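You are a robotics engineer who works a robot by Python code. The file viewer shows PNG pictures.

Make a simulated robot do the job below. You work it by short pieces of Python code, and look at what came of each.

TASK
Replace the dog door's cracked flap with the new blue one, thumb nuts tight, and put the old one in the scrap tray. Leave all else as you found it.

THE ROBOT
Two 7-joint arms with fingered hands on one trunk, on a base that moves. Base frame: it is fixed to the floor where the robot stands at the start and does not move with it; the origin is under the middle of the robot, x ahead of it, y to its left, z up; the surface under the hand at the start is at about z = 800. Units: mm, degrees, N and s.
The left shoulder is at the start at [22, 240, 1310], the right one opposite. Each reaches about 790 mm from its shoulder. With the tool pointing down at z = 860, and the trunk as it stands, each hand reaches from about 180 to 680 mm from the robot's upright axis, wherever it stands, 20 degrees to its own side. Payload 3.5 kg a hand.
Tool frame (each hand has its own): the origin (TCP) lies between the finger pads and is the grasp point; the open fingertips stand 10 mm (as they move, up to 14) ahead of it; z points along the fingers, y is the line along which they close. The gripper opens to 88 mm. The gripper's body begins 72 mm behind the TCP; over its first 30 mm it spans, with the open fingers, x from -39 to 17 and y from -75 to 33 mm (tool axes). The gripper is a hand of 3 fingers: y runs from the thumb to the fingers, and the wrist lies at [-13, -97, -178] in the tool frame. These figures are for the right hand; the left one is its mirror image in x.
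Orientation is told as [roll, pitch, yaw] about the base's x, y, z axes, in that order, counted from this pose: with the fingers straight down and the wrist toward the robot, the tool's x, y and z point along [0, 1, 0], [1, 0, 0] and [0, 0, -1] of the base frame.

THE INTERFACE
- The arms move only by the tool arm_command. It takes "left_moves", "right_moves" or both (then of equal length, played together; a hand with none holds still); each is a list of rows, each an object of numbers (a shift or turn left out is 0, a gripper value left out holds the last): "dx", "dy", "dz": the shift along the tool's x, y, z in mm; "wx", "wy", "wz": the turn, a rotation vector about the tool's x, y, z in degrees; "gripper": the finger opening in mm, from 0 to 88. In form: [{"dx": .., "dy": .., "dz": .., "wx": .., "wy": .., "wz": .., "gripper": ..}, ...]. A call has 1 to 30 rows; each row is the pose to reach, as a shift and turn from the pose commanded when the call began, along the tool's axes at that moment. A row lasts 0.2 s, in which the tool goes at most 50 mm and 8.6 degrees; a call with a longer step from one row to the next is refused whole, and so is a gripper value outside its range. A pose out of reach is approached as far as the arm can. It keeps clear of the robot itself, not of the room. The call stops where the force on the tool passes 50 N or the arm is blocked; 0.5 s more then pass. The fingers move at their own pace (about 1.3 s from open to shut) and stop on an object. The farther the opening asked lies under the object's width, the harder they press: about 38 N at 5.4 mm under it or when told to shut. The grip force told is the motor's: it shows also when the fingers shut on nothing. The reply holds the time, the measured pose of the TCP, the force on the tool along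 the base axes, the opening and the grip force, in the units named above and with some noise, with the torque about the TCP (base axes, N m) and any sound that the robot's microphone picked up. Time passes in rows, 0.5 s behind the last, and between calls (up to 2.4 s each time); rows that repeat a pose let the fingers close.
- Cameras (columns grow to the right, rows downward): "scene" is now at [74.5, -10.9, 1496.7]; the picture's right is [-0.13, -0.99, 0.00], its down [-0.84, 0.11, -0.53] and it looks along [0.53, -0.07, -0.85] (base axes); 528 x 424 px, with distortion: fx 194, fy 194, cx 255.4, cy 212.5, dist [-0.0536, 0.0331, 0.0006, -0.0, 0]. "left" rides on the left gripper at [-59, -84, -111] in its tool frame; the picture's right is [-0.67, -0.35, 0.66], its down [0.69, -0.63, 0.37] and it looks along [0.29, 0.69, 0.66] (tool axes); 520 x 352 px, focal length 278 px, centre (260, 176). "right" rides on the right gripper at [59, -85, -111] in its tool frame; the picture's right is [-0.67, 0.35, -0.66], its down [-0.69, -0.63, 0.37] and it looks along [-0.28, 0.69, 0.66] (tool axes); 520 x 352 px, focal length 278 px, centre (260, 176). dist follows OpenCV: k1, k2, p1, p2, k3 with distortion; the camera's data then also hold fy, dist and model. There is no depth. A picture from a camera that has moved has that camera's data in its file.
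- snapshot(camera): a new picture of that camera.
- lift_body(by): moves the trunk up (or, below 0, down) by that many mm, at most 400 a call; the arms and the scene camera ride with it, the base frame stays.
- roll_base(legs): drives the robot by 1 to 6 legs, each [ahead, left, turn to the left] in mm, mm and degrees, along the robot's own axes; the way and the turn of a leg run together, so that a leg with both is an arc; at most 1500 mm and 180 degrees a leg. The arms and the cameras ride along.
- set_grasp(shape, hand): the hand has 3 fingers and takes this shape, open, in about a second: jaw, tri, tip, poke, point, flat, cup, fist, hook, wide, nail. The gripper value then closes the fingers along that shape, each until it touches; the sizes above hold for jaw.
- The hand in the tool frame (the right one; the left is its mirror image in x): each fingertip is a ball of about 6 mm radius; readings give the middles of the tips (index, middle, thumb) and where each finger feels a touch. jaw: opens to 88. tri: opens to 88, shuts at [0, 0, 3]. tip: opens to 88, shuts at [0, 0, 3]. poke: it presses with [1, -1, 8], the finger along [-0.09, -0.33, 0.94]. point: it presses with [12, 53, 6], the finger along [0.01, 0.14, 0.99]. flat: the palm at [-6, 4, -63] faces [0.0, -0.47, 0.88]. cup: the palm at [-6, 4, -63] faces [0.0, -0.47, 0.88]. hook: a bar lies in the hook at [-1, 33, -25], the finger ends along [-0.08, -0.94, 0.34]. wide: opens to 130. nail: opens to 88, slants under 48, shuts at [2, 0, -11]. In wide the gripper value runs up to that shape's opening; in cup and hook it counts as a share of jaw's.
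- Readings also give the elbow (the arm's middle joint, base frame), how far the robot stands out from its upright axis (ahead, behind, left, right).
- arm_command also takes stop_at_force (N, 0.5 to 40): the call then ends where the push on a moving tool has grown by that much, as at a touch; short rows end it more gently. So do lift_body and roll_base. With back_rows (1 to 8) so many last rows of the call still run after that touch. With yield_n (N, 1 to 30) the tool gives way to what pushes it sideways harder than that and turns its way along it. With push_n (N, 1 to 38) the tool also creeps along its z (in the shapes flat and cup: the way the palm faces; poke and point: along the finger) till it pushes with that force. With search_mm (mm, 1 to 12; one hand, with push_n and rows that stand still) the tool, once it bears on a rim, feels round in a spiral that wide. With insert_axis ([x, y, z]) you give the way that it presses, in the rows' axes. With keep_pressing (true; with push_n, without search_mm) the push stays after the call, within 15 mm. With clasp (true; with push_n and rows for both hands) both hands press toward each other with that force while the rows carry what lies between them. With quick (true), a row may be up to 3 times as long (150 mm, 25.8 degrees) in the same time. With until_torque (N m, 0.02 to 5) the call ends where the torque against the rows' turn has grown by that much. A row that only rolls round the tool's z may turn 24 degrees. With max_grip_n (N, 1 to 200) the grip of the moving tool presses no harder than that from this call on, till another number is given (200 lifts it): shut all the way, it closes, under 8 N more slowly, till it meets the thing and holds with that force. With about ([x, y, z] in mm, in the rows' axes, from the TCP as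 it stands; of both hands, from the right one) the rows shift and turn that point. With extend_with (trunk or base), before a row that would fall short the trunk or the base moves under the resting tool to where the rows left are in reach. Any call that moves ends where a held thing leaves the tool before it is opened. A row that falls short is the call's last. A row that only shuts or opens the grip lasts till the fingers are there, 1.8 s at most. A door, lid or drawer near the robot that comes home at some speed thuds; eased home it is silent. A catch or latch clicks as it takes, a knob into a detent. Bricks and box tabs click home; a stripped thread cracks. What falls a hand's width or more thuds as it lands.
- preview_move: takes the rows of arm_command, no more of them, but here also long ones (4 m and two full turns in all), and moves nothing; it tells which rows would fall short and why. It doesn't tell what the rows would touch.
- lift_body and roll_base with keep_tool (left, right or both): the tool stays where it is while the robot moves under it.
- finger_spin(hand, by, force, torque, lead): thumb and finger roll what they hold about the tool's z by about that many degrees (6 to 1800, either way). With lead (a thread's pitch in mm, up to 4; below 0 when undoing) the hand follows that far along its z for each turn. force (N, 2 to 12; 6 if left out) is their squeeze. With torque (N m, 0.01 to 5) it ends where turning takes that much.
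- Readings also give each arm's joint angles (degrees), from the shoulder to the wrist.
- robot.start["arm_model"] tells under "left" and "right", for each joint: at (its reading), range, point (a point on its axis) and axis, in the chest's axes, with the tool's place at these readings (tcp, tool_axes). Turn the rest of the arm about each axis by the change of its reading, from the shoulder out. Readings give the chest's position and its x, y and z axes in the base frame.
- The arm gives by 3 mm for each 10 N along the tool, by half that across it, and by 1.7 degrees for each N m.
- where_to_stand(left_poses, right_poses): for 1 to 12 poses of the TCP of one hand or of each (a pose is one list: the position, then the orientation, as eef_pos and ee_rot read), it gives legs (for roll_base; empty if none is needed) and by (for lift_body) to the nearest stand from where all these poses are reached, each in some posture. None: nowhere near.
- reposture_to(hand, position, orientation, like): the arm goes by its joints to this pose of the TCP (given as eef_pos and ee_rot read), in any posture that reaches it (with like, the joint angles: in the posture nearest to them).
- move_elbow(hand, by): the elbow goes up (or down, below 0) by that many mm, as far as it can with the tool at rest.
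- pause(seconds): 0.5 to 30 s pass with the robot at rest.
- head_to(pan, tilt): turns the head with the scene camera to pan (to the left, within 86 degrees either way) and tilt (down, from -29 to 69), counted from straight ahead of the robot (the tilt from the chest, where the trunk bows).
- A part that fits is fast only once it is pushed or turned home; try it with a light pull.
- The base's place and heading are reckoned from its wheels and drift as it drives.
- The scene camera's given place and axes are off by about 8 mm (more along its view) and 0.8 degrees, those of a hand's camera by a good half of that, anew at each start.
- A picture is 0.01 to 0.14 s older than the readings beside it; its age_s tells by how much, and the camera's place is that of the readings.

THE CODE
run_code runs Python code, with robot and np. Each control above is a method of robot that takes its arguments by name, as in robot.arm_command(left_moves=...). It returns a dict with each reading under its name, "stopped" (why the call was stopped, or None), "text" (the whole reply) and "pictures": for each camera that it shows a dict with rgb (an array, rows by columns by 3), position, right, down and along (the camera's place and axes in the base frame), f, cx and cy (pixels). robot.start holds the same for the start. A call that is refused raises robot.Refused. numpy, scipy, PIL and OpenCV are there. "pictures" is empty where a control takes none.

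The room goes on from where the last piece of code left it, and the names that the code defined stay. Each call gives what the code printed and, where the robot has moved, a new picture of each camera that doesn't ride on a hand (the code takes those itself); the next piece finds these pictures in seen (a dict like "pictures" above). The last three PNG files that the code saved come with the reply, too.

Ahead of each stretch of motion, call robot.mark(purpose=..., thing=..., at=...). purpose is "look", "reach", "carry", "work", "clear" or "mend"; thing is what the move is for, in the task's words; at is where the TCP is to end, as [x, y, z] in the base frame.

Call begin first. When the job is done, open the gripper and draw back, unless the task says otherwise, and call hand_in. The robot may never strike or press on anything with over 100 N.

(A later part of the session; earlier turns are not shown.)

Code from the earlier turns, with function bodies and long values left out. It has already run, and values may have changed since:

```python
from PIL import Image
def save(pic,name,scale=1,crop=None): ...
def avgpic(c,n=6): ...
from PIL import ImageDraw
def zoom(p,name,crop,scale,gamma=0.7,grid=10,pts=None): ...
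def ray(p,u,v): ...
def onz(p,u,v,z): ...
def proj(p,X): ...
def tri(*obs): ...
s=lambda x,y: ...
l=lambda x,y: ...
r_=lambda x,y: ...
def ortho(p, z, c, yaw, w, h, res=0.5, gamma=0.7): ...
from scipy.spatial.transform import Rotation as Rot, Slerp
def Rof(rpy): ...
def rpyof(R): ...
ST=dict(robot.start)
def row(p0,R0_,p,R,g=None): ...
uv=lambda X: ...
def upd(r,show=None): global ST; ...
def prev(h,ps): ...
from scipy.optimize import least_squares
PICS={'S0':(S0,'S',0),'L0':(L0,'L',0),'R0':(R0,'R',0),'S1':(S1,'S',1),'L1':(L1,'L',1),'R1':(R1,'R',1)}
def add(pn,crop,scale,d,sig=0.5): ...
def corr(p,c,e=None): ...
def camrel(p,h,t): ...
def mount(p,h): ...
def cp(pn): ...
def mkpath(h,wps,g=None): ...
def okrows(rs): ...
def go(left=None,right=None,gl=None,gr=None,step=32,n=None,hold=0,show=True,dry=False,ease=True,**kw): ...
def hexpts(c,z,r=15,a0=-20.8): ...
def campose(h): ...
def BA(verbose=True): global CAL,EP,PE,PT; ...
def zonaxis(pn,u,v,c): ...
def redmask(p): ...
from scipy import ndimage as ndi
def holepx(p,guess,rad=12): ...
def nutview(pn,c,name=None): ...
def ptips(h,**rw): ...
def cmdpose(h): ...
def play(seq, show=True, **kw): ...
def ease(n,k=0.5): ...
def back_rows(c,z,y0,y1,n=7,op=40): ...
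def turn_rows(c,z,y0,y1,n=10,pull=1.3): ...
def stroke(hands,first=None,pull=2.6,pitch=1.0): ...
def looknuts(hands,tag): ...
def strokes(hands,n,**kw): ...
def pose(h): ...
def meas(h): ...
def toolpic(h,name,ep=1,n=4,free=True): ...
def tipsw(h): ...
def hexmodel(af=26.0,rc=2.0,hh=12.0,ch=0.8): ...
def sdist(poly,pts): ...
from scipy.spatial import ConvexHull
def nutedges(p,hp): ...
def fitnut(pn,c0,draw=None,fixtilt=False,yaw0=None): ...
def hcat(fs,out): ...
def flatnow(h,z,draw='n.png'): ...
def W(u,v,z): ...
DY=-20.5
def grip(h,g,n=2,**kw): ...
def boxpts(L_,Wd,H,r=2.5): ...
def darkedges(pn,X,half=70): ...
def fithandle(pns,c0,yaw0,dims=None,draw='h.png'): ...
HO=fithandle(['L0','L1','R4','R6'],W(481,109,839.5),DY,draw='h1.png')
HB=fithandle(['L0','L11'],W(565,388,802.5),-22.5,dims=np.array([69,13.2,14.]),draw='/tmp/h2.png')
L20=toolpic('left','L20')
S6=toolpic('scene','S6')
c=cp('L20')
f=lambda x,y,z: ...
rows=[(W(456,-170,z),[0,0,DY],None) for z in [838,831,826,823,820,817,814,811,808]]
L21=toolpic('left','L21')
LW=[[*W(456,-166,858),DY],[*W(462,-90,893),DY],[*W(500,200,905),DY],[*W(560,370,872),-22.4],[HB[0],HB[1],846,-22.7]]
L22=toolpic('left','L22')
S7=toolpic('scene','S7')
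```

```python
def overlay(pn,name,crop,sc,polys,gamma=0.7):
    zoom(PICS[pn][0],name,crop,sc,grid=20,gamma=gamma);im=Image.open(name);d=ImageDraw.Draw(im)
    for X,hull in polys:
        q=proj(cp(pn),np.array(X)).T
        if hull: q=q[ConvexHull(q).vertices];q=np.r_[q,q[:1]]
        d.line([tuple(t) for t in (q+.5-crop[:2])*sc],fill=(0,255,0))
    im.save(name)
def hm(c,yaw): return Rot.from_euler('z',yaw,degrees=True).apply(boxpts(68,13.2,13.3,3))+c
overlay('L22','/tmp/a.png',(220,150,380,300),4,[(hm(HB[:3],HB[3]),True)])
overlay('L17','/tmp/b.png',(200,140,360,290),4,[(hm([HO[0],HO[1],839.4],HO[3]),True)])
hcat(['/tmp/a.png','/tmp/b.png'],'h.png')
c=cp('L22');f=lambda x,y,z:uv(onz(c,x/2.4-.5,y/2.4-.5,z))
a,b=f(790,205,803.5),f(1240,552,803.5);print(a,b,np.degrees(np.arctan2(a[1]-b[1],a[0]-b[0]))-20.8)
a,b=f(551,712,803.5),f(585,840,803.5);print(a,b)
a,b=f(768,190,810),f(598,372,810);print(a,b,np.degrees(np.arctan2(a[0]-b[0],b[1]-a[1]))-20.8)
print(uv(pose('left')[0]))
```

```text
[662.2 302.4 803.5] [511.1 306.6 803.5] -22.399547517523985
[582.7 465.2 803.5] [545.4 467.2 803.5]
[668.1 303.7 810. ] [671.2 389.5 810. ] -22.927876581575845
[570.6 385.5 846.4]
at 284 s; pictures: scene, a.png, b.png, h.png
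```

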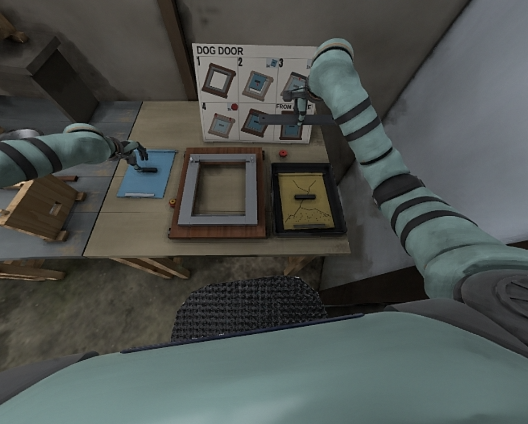

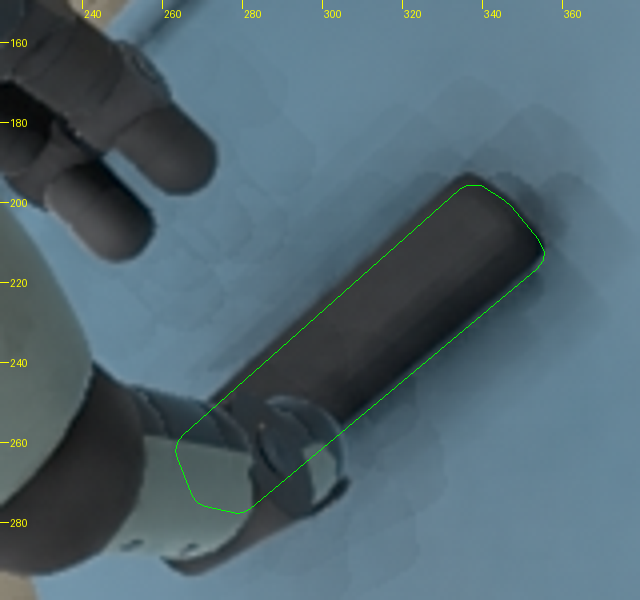

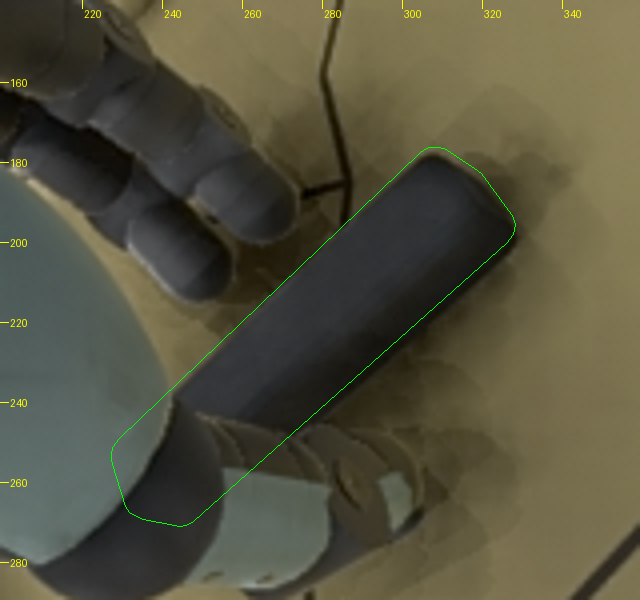

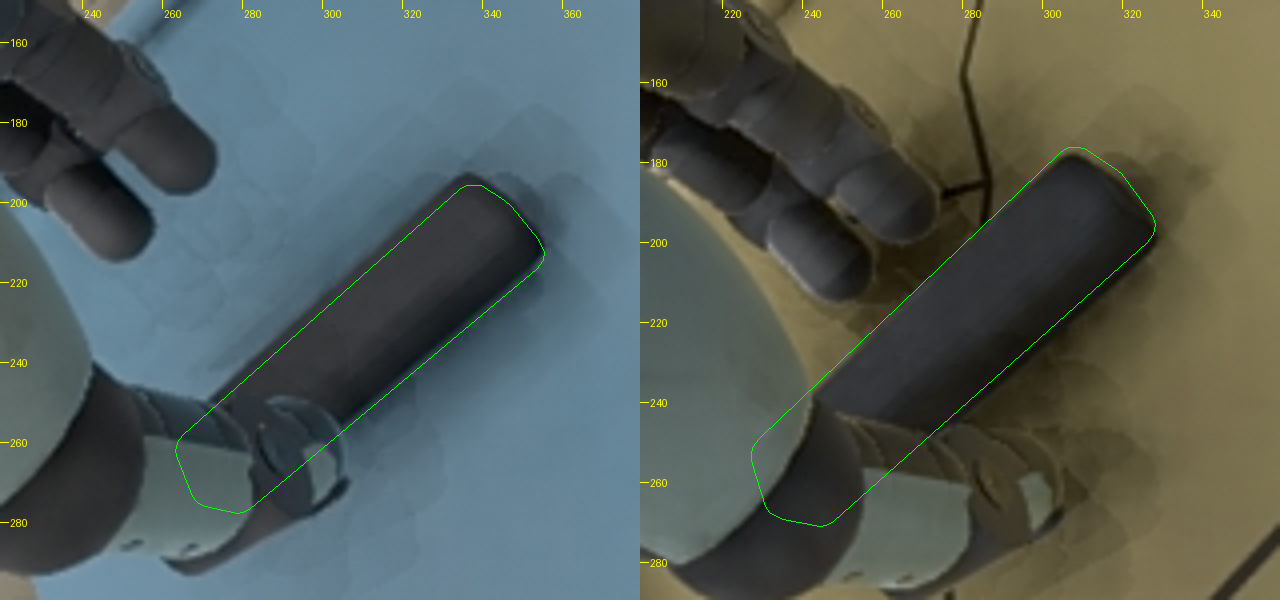

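```python
g=np.array([HB[0]+0.8,HB[1]-0.3,0])
r=go(left=[[g[0],g[1],815,-22.6]],n=4)
L23=toolpic('left','L23')
r=grip('left',0,n=1,max_grip_n=34)
L24=toolpic('left','L24');zoom(L24,'l0.png',(0,0,520,352),2.4,grid=20)
robot.mark(purpose='carry',thing='new blue flap',at=[float(HO[0]),float(HO[1]),850])
LW=[[g[0],g[1],850,-22.6],[*W(555,340,892),-22.5],[*W(500,170,900),-22.4],[*W(480.2,108.7,888),-22.4]]
go(left=LW,dry=True)
```

```text
time_s: 284.9 | left_eef_pos: [670.6, 158.6, 814.9] | left_ee_rot: [-0.1, 0.2, -22.6] | left_ft_force: [0.2, 0.3, -0.6] | left_wrist_torque: [0.01, 0.02, -0.01] | left_opening: 35.6 | left_gripper_force: 0.1 | left_shape: jaw | left_fingertips: [[-5.5, 23.6, 3.3], [9.8, 23.9, 3.1], [0.2, -24.9, 1.1]] | left joints allow a turn about the tool's z of: [0.0, -110.0] | stops so far: 2
time_s: 286.6 | left_eef_pos: [670.6, 158.9, 814.8] | left_ee_rot: [0.0, 0.2, -22.6] | left_ft_force: [-0.2, 0.1, 1.2] | left_mean force: [0.08, 0.01, -0.08] | left_wrist_torque: [0.0, -0.04, 0.03] | left_opening: 9.0 | left_gripper_force: 34.3 | left_shape: jaw | left_fingertips: [[-5.3, 7.3, 2.5], [9.2, 7.3, 3.9], [0.0, -13.3, 2.3]] | left_touch: [[-6.6, 3.8, 2.9], [9.1, 4.2, 2.8], [0.5, -9.8, 2.1]] | left joints allow a turn about the tool's z of: [0.0, -110.0] | stops so far: 2
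11 every row is in reach
left fingertips at the last pose, as now bent (base frame): [[492.0, -77.0, 884.0], [498.0, -63.0, 884.0], [475.0, -64.0, 885.0]]
at 287 s; pictures: scene, l0.png
```

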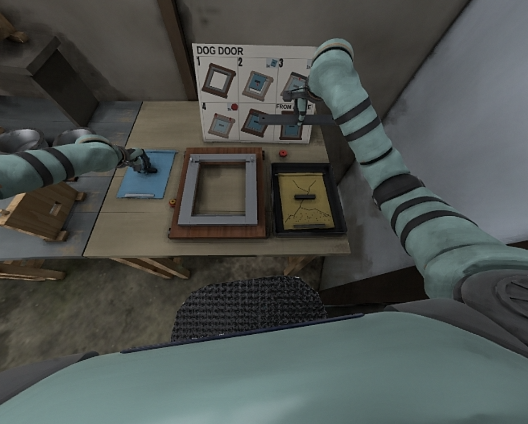

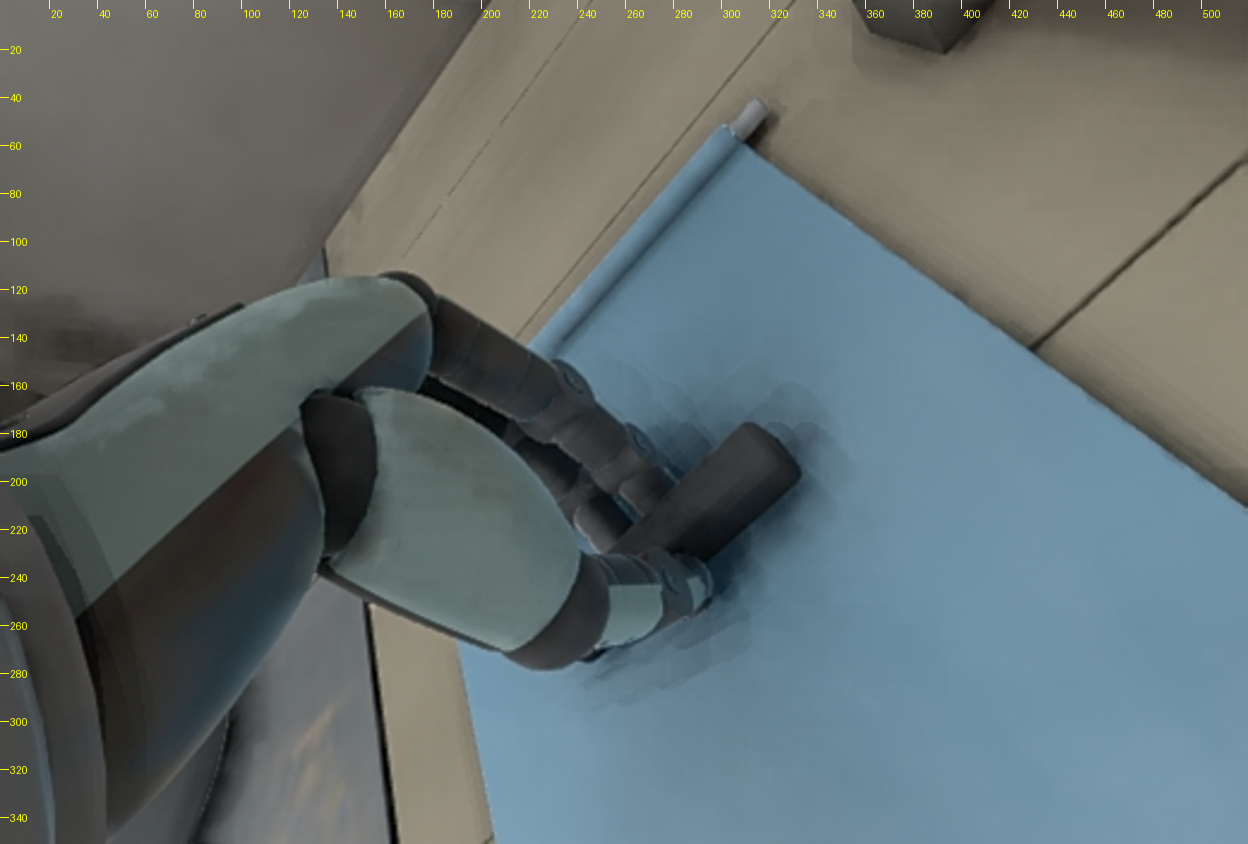

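```python
LW=[[g[0],g[1],850,-22.6],[*W(555,340,893),-22.4],[*W(500,170,901),-21.8],[*W(480.2,110.5,878),-21.5]]
r=go(left=LW,step=28)
L25=toolpic('left','L25');zoom(L25,'l.png',(0,0,520,352),2.4,grid=20)
S8=toolpic('scene','S8');zoom(S8,'s.png',(160,135,290,245),9,grid=10)
zoom(L25,'l2.png',(260,10,400,110),9,grid=10)
```

```text
time_s: 290.3 | left_eef_pos: [489.9, -66.6, 878.1] | left_ee_rot: [0.1, 0.2, -21.7] | left_ft_force: [0.5, 0.3, -2.8] | left_wrist_torque: [-0.02, -0.04, 0.0] | left_opening: 5.3 | left_gripper_force: 33.8 | left_shape: jaw | left_fingertips: [[-4.5, 6.1, 2.9], [7.8, 7.6, 2.8], [-1.2, -12.0, 2.3]] | left_touch: [[-5.0, 5.1, 2.4], [7.8, 4.3, 3.0], [-0.6, -9.1, 2.2]] | left joints allow a turn about the tool's z of: [50.0, -50.0] | stops so far: 2
at 290 s; pictures: scene, l.png, s.png, l2.png
```

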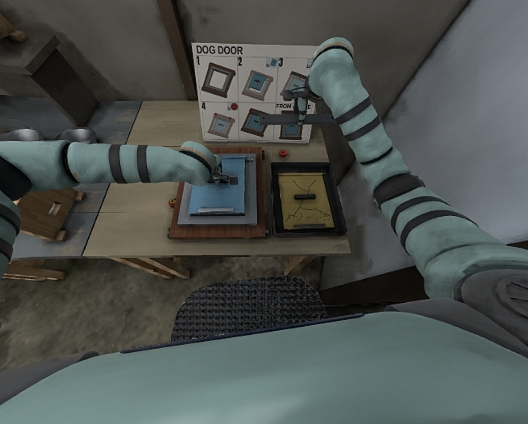

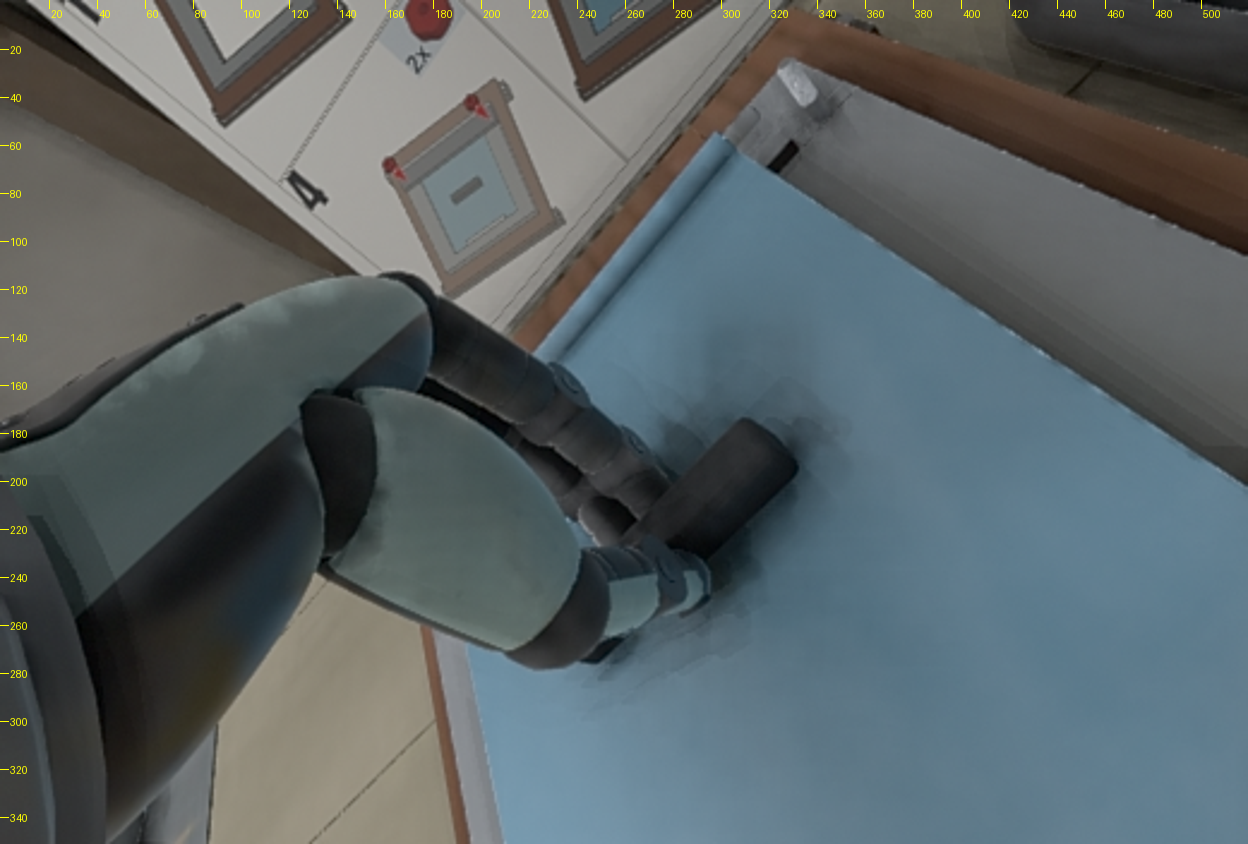

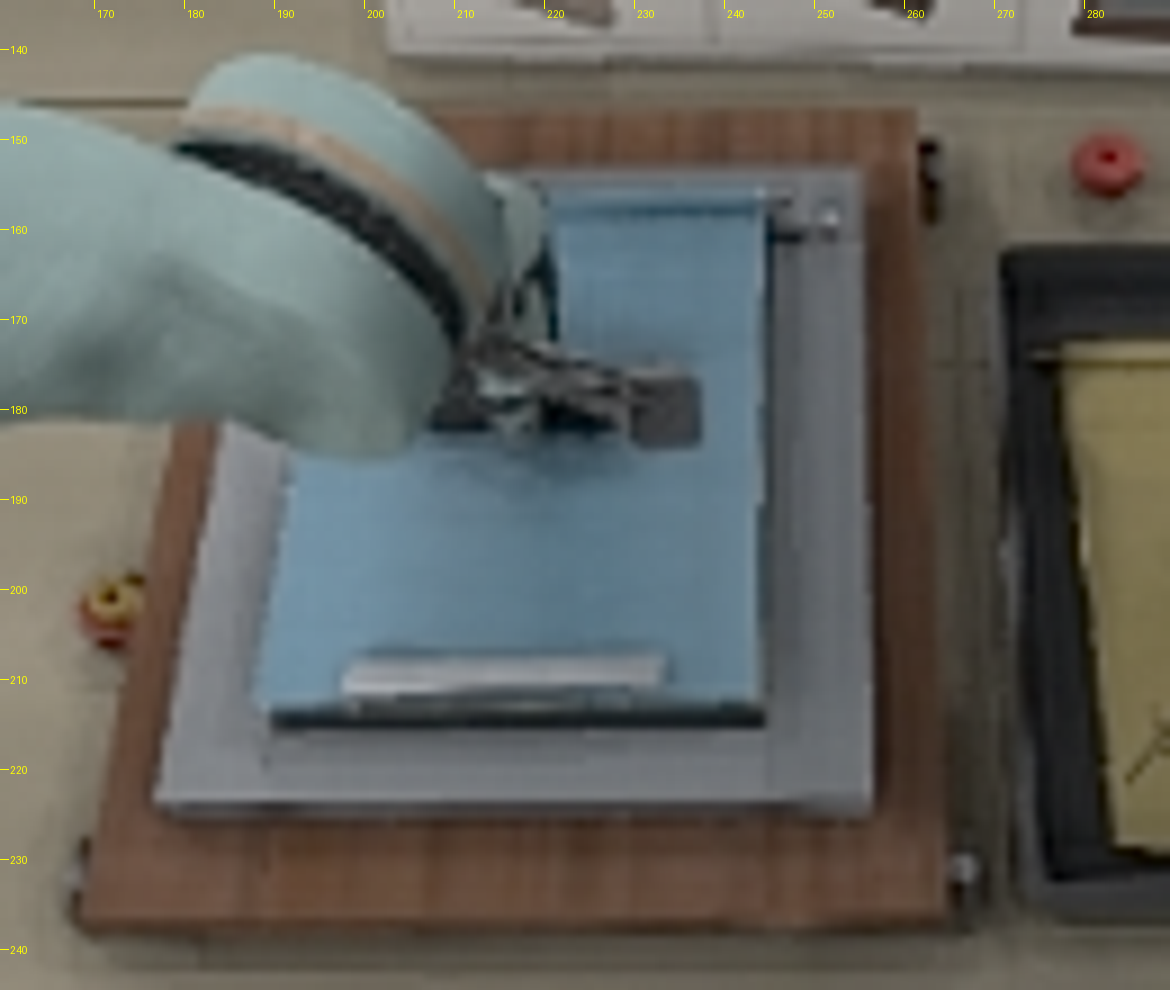

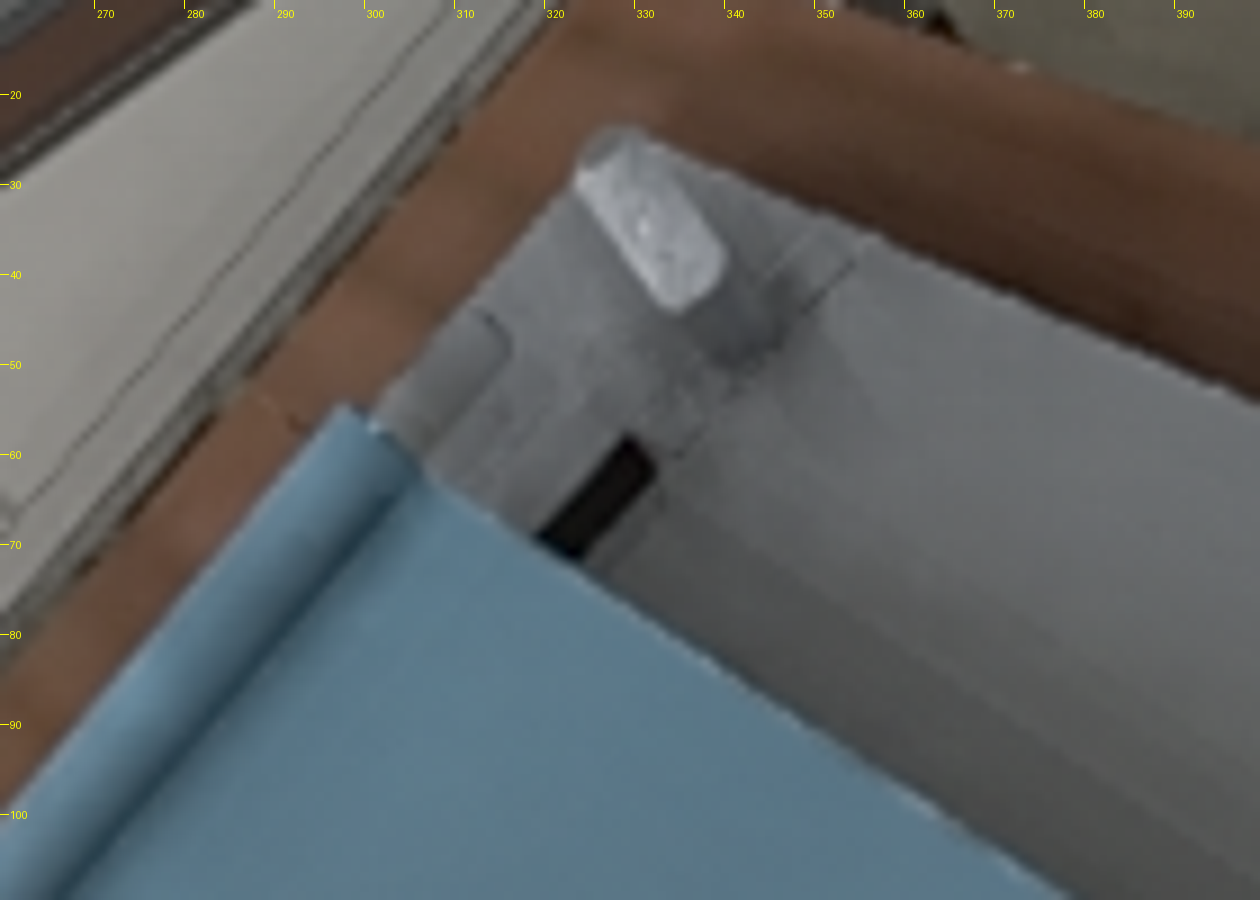

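```python
def chan(p,kind):
    a=np.asarray(p['rgb'],float)
    return {'blue':a[...,2]-a[...,0],'yel':a[...,1]-a[...,2],'lum':a.mean(2),'red':a[...,0]-a[...,2]}[kind]
def edge(pn,a,b,kind,sign=0,n=12,rad=3.0,valley=False):
    I=ndi.gaussian_filter(chan(PICS[pn][0],kind),0.5);a=np.array(a,float);b=np.array(b,float);t=(b-a)/np.linalg.norm(b-a);nr=np.array([-t[1],t[0]])
    ss=np.arange(-rad,rad+.01,0.1);out=[];L_=np.linalg.norm(b-a)/n/2
    for k in np.linspace(0,1,n):
        c=a+(b-a)*k;al=np.linspace(-min(L_,3),min(L_,3),5)
        P_=c+ss[:,None,None]*nr+al[None,:,None]*t
        pr=ndi.map_coordinates(I,[P_[...,1],P_[...,0]],order=3,mode='nearest').mean(1)
        gr=-pr if valley else np.gradient(pr)
        if not valley: gr=np.abs(gr) if sign==0 else gr*sign
        out.append(c+ss[np.argmax(gr)]*nr)
    return np.array(out)
Z=lambda x,y,s=2.4:np.array([x/s-.5,y/s-.5])
EDG={
'L17':{'R':edge('L17',Z(760,172),Z(1235,535),'yel'),'Lf':edge('L17',Z(467,700),Z(493,835),'yel'),'T':edge('L17',Z(703,148),Z(555,322),'yel'),'J':edge('L17',Z(722,162),Z(572,335),'lum',valley=True)},
'L23':None,
'L25':{'R':edge('L25',Z(750,158),Z(1235,480),'blue'),'Lf':edge('L25',Z(470,660),Z(503,835),'blue'),'T':edge('L25',Z(705,145),Z(545,340),'blue'),'J':edge('L25',Z(722,163),Z(565,347),'lum',valley=True)},
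'L24':{'R':edge('L24',Z(760,152),Z(1235,497),'blue'),'Lf':edge('L24',Z(462,660),Z(494,835),'blue'),'T':edge('L24',Z(712,138),Z(540,332),'blue'),'J':edge('L24',Z(728,155),Z(565,338),'lum',valley=True)},
'L19':{'R':edge('L19',Z(745,173),Z(1235,510),'yel'),'Lf':edge('L19',Z(460,660),Z(487,835),'yel'),'T':edge('L19',Z(703,165),Z(550,340),'yel'),'J':edge('L19',Z(715,182),Z(570,348),'lum',valley=True)},
'L22':{'R':edge('L22',Z(800,213),Z(1235,549),'blue'),'Lf':edge('L22',Z(553,720),Z(584,835),'blue'),'T':edge('L22',Z(757,200),Z(603,365),'blue'),'J':edge('L22',Z(770,216),Z(622,377),'lum',valley=True)},
}
del EDG['L23']
ims=[]
for pn in ['L17','L25']:
    zoom(PICS[pn][0],pn+'.png',(170,20,520,352),3,grid=20,pts=np.vstack(list(EDG[pn].values())))
for pn,E in EDG.items():
    c=cp(pn);z={'L17':839.3,'L25':867,'L24':804,'L19':877,'L22':804}[pn]
    for k,pts in E.items():
        Q=np.array([uv(onz(c,*q,z+(3 if k=='T' else 0))) for q in pts])
        i,j=(0,1) if k in('R','Lf') else (1,0)
        co=np.polyfit(Q[:,i],Q[:,j],1);print(pn,k,Q[0,:2],Q[-1,:2],'slope deg',round(np.degrees(co[0]),2),'res',round(np.std(Q[:,j]-np.polyval(co,Q[:,i])),2))
```

```text
L17 R [557.8  31.6] [420.1  30.2] slope deg 0.57 res 0.11
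L17 Lf [490.4 189.1] [454.4 189.2] slope deg 0.27 res 0.1
L17 T [583.3  36.8] [583.1 109.9] slope deg -0.18 res 0.07
L17 J [573.4  36.1] [572.9 107.4] slope deg -0.34 res 0.05
L25 R [563.8  31.5] [424.4  28.5] slope deg 1.23 res 0.06
L25 Lf [502.4 187.2] [454.5 188.1] slope deg -1.1 res 0.03
L25 T [582.3  36.4] [578.4 116.3] slope deg -2.77 res 0.06
L25 J [572.5  37.1] [569.  111.8] slope deg -2.63 res 0.08
L24 R [652.1 301.8] [511.8 305.9] slope deg -1.69 res 0.04
L24 Lf [597.3 464.6] [548.4 466.1] slope deg -1.71 res 0.04
L24 T [672.9 305.5] [675.4 389. ] slope deg 1.78 res 0.04
L24 J [662.6 306.5] [665.2 383.1] slope deg 1.85 res 0.06
L19 R [563.2  35. ] [422.8  28.2] slope deg 2.79 res 0.05
L19 Lf [503.8 189.8] [455.4 190.9] slope deg -1.35 res 0.09
L19 T [579.1  40.6] [576.1 114.3] slope deg -2.39 res 0.07
L19 J [570.   41.8] [567.3 110. ] slope deg -2.37 res 0.07
L22 R [655.3 302.7] [511.7 307.2] slope deg -1.78 res 0.07
L22 Lf [580.  465.6] [546.5 466.6] slope deg -1.75 res 0.03
L22 T [673.2 307.8] [675.9 387.6] slope deg 1.96 res 0.04
L22 J [663.4 309.1] [666.1 384.8] slope deg 2.03 res 0.09
at 290 s; pictures: L17.png, L25.png
```

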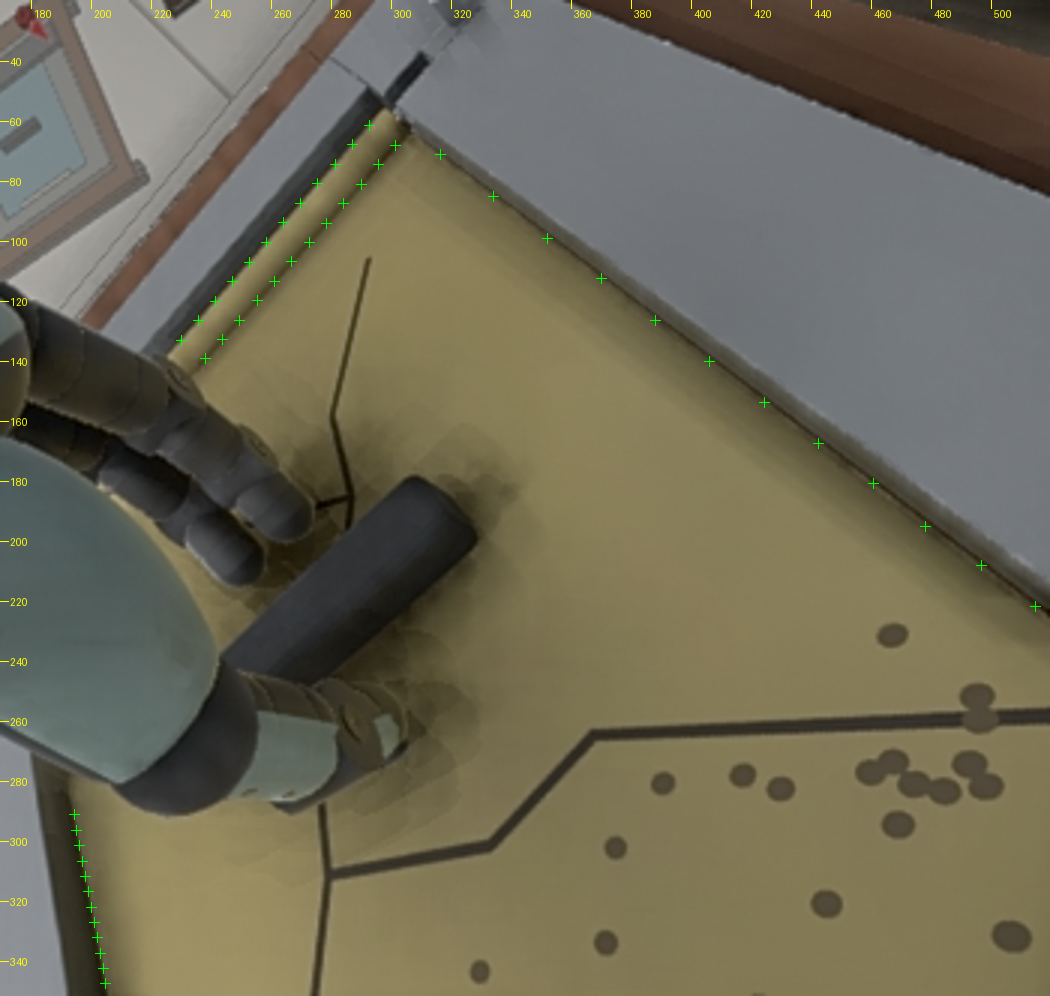

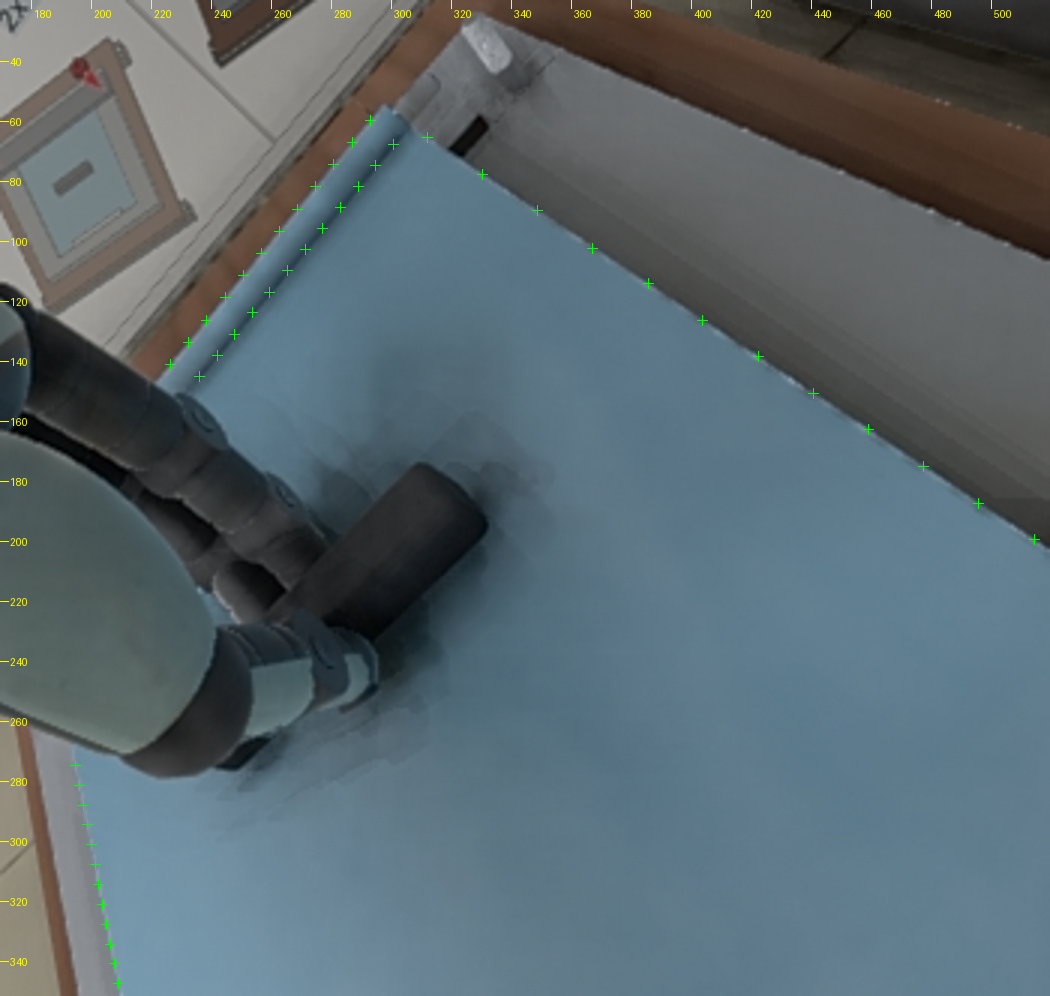

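```python
def hedges(pn,segs,kind): return np.vstack([edge(pn,Z(*a),Z(*b),'lum',n=n,rad=2.5) for a,b,n in segs])
HED={'L17':hedges('L17',[((610,558),(725,437),6),((755,433),(783,466),3),((780,488),(672,582),6)],'yel'),
'L22':hedges('L22',[((665,590),(797,470),6),((822,470),(848,497),3),((845,520),(740,608),6)],'blue'),
'L24':hedges('L24',[((690,473),(738,428),4),((765,428),(795,460),3),((792,485),(718,552),5)],'blue'),
'L25':hedges('L25',[((690,469),(736,425),4),((762,425),(792,455),3),((790,478),(718,547),5)],'blue')}
S9=lambda x,y:np.array([160+x/9-.5,135+y/9-.5])
SED={'R':edge('S8',S9(767,240),S9(762,690),'blue',rad=1.5),'Lf':edge('S8',S9(290,480),S9(258,690),'blue',rad=1.5,n=6),'T':edge('S8',S9(560,190),S9(750,190),'blue',rad=1.5,n=5),
'N':np.vstack([edge('S8',S9(275,708),S9(330,708),'blue',rad=1.5,n=3),edge('S8',S9(680,704),S9(750,704),'blue',rad=1.5,n=3)])}
FRL={'L17':{'fR':edge('L17',Z(850,43),Z(1235,200),'red'),'wR':edge('L17',Z(1030,22),Z(1235,86),'red'),'fF':edge('L17',Z(690,66),Z(500,292),'red'),'wF':edge('L17',Z(690,28),Z(470,298),'red')},
'L25':{'fR':edge('L25',Z(865,89),Z(1235,250),'red'),'wR':edge('L25',Z(900,43),Z(1235,150),'red'),'fF':edge('L25',Z(772,80),Z(745,108),'red',n=4),'wF':edge('L25',Z(765,30),Z(525,322),'red')},
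'S8':{'fR':edge('S8',S9(864,200),S9(873,780),'red',rad=1.5),'wR':edge('S8',S9(925,280),S9(944,830),'red',rad=1.5),'fF':edge('S8',S9(560,170),S9(850,170),'red',rad=1.5),'wF':edge('S8',S9(470,110),S9(900,110),'red',rad=1.5),'fL':edge('S8',S9(218,440),S9(160,780),'red',rad=1.5),'wL':edge('S8',S9(175,440),S9(85,900),'red',rad=1.5)}}
zoom(S8,'s.png',(160,135,290,245),9,grid=10,pts=np.vstack(list(SED.values())+list(FRL['S8'].values())))
ims=[]
for pn in ['L17','L25']:
    zoom(PICS[pn][0],pn+'.png',(170,0,520,260),3.4,grid=20,pts=np.vstack(list(FRL[pn].values())+[HED[pn]]))
for pn,E in FRL.items():
    for k,pts in E.items():
        Q=np.array([uv(onz(cp(pn),*q,846.7 if k[0]=='f' else 832.5)) for q in pts]);i,j=(0,1) if k[1] in 'RL' else (1,0)
        co=np.polyfit(Q[:,i],Q[:,j],1);print(pn,k,Q[0,:2],Q[-1,:2],'slope deg',round(np.degrees(co[0]),2),'res',round(np.std(Q[:,j]-np.polyval(co,Q[:,i])),2))
```

```text
L17 fR [557.   -5.2] [455.   -5.9] slope deg 0.46 res 0.06
L17 wR [528.4 -29.5] [479.  -29.4] slope deg -0.04 res 0.07
L17 fF [613.8  20.4] [613.4 121.7] slope deg -0.19 res 0.08
L17 wF [657.7   5.7] [657.2 146. ] slope deg -0.3 res 0.19
L25 fR [571.4  -6.7] [459.7  -7.9] slope deg 0.58 res 0.05
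L25 wR [592.1 -30.1] [482.7 -31.3] slope deg 0.69 res 0.06
L25 fF [614.5   2.7] [615.3  15.1] slope deg 3.11 res 0.21
L25 wF [659.8 -17.1] [657.9 140.9] slope deg -0.62 res 0.15
S8 fR [596.5  -6.1] [350.3  -7.4] slope deg 0.36 res 0.39
S8 wR [568.8 -31. ] [338.6 -31.2] slope deg 0.17 res 0.3
S8 fF [613.2 111.9] [613.9  -1.9] slope deg -1.17 res 1.7
S8 wF [658.9 154. ] [660.1 -23.1] slope deg -0.54 res 0.22
S8 fL [484.7 225.8] [351.8 225.6] slope deg 0.07 res 0.13
S8 wL [495.1 248.8] [315.7 247.8] slope deg 0.43 res 0.86
at 290 s; pictures: s.png, L17.png, L25.png
```

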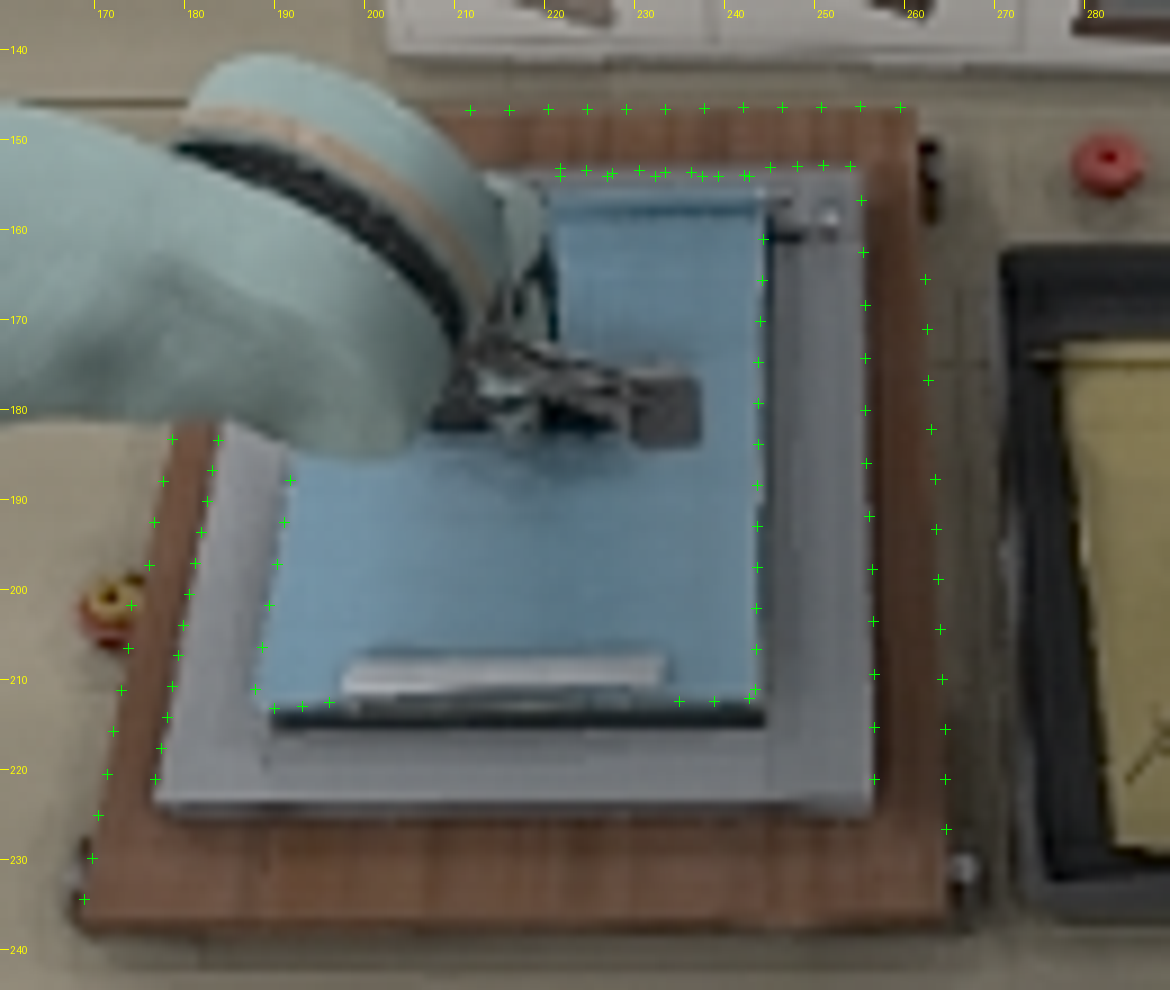

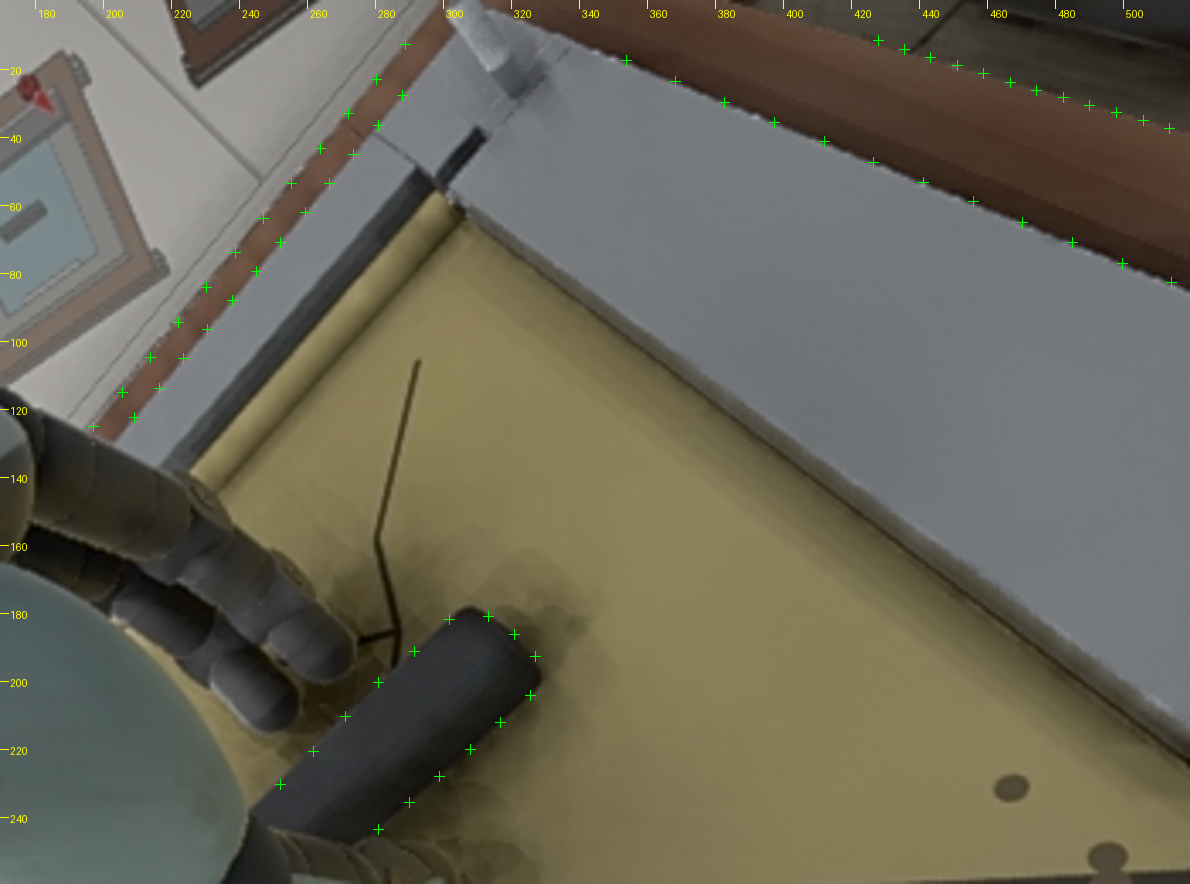

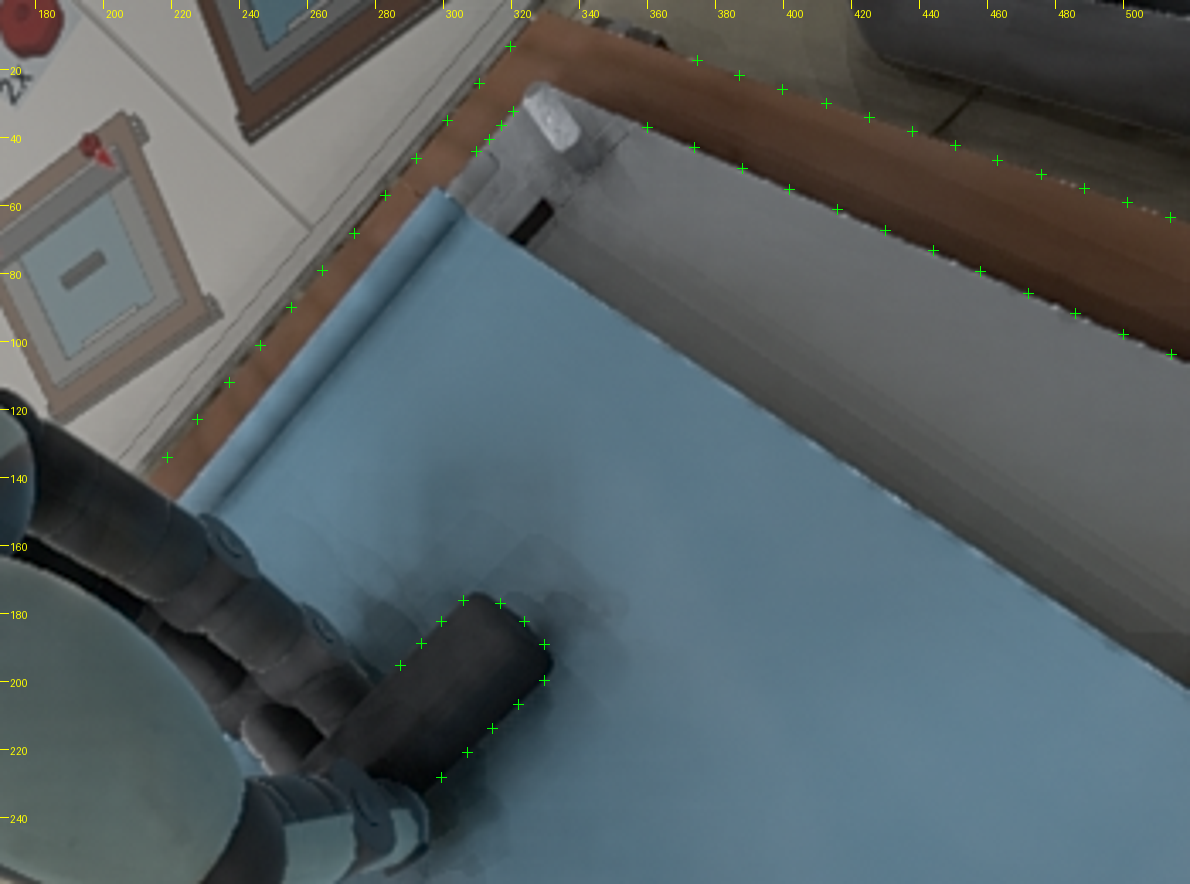

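```python
def rays(p,pts):
    D=np.array([ray(p,*q)[1] for q in pts]);return D
def camrays(pn,pts):
    p=cp(pn);M=np.array([p['right'],p['down'],p['along']]).T;return rays(p,pts)@M
def lineres(o,D,a,t,rad=0):
    n=np.cross(t,a-o);dist=np.linalg.norm(n);n/=dist
    ang=np.arcsin(D@n)
    if rad: ang=ang-np.sign(ang.mean())*np.arcsin(rad/dist)
    return ang
SED.pop('T',None);FRL['S8']['fF']=FRL['S8']['fF'][-4:];FRL['L25']['fF']=FRL['L25']['fF'][:3]
def fitflap(cur,cur_s=None,z0=867,SEDc=None,verbose=True):
    pns=['L17','L22','L24',cur];cams=pns+([cur_s] if cur_s else [])
    base={pn:cp(pn) for pn in cams}
    CR={(pn,k):camrays(pn,v) for pn in pns for k,v in EDG[pn].items()}
    if cur_s: CR.update({(cur_s,k):camrays(cur_s,v) for k,v in SEDc.items()})
    CF={(pn,k):camrays(pn,v) for pn in cams if pn in FRL for k,v in FRL[pn].items()}
    m0=np.array([79,97.5,-1.5,5,93,68,13.2,13.3,-108]);ms=np.array([1,2,.3,.5,2,1.5,.7,.7,2])
    f0=np.array([-20.45,-116.3,116.3,35.9,-139.8,139.8,79.8])
    P0={'L17':[HO[0],HO[1],839.3,0,0,DY],'L22':[HB[0],HB[1],804,0,-.6,-22.6],'L24':[HB[0],HB[1],804,0,-.6,-22.6],cur:[HO[0],HO[1],z0,0,0,DY]}
    x0=np.r_[m0,f0,np.ravel([P0[k] for k in pns]),np.zeros(6*len(cams))];C0=W(578.1,110.5,0)
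    def res(x):
        m=x[:9];fp=x[9:16];Ps={k:x[16+6*i:22+6*i] for i,k in enumerate(pns)};o_=16+6*len(pns);dc={k:x[o_+6*i:o_+6+6*i] for i,k in enumerate(cams)}
        cc={k:corr(base[k],dc[k]) for k in cams};out=[]
        Ms={k:np.array([c['right'],c['down'],c['along']]) for k,c in cc.items()}
        for (pn,k),D in CR.items():
            P_=Ps[pn if pn in Ps else cur];R_=Rot.from_euler('xyz',P_[3:],degrees=True).as_matrix()
            a,t,rad={'R':([0,-m[0],0],[1,0,0],0),'Lf':([0,m[0],0],[1,0,0],0),'T':([m[1],0,m[2]],[0,1,0],m[3]),'J':([m[4],0,0.5],[0,1,0],0),'N':([m[8],0,-3],[0,1,0],0)}[k]
            out.append(lineres(cc[pn]['position'],D@Ms[pn],P_[:3]+R_@a,R_@t,rad)*cc[pn]['f']/(0.5 if pn[0]=='L' else 0.6))
        for pn in pns:
            P_=Ps[pn];R_=Rot.from_euler('xyz',P_[3:],degrees=True);q=proj(cc[pn],R_.apply(boxpts(m[5],m[6],m[7],3))+P_[:3]).T
            out.append(sdist(q[ConvexHull(q).vertices],HED[pn])/0.8)
        RD=Rot.from_euler('z',fp[0],degrees=True).as_matrix()
        for (pn,k),D in CF.items():
            a,t={'fR':([0,fp[1],846.7],[1,0,0]),'fL':([0,fp[2],846.7],[1,0,0]),'fF':([fp[3],0,846.7],[0,1,0]),'wR':([0,fp[4],832.5],[1,0,0]),'wL':([0,fp[5],832.5],[1,0,0]),'wF':([fp[6],0,832.5],[0,1,0])}[k]
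            out.append(lineres(cc[pn]['position'],D@Ms[pn],C0+RD@a,RD@t)*cc[pn]['f']/0.6)
        data=np.concatenate(out)
        pri=[(m-m0)/ms,(fp-f0)/[.15,.4,.4,.4,.5,.5,.5],(Ps['L17'][2:5]-[839.2,0,0])/[.5,.15,.4],(Ps['L22'][2:5]-[804,0,-.6])/[1.5,.1,.5],(Ps['L24'][2:5]-Ps['L22'][2:5])/[.3,.2,.2]]
        pri+=[dc[k]/([.8,.8,.8,.12,.12,.12] if k[0]=='L' else [1.5,1.5,1.5,.2,.2,.2]) for k in cams]
        return np.r_[data,np.concatenate(pri)]
    s_=least_squares(res,x0,x_scale='jac',max_nfev=30);x=s_.x
    cov=np.linalg.inv(s_.jac.T@s_.jac);sd=np.sqrt(np.diag(cov))
    o_=16+6*len(pns)
    if verbose:
        print('rms',np.sqrt(np.mean(s_.fun**2)),'model',x[:9],'frame',np.round(x[9:16],2).tolist())
        for i,k in enumerate(pns): print(k,uv(x[16+6*i:19+6*i]),np.round(x[19+6*i:22+6*i],2).tolist(),'sd',np.round(sd[16+6*i:22+6*i],2).tolist())
        for i,k in enumerate(cams): print('cam',k,np.round(x[o_+6*i:o_+6+6*i],2).tolist())
    return x[16:22],x[34:40],x[:9]
SEAT,CUR,FM=fitflap('L25','S8',867,SED)
print(uv(pose('left')[0]),rpyof(pose('left')[1]))
```

```text
rms 0.2977580854085044 model [  79.3   99.9   -1.3    5.6   93.1   69.4   13.8   13.7 -109.1] frame [-20.36, -116.24, 116.31, 35.72, -140.02, 139.7, 80.09]
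L17 [479.4 109.6 839.2] [0.04, -0.09, -20.2] sd [0.63, 0.51, 0.43, 0.13, 0.21, 0.15]
L22 [570.  385.  805.6] [0.01, -0.08, -22.58] sd [0.98, 0.9, 0.74, 0.09, 0.24, 0.17]
L24 [567.9 384.  805.7] [0.0, -0.08, -22.47] sd [0.97, 0.88, 0.75, 0.16, 0.24, 0.17]
L25 [477.2 110.5 868.1] [-1.32, 1.57, -20.06] sd [0.78, 0.46, 0.73, 0.22, 0.23, 0.15]
cam L17 [0.2, -0.52, -0.23, 0.02, 0.01, -0.04]
cam L22 [0.07, 0.04, 0.07, 0.02, -0.0, -0.02]
cam L24 [0.23, 0.13, 0.23, -0.01, 0.01, -0.0]
cam L25 [-0.73, 0.91, 0.04, 0.03, 0.03, 0.08]
cam S8 [0.11, -0.19, 0.76, -0.01, -0.04, -0.13]
[480.5 110.7 877.3] [  0.1   0.1 -21.4]
at 290 s; pictures: scene
```

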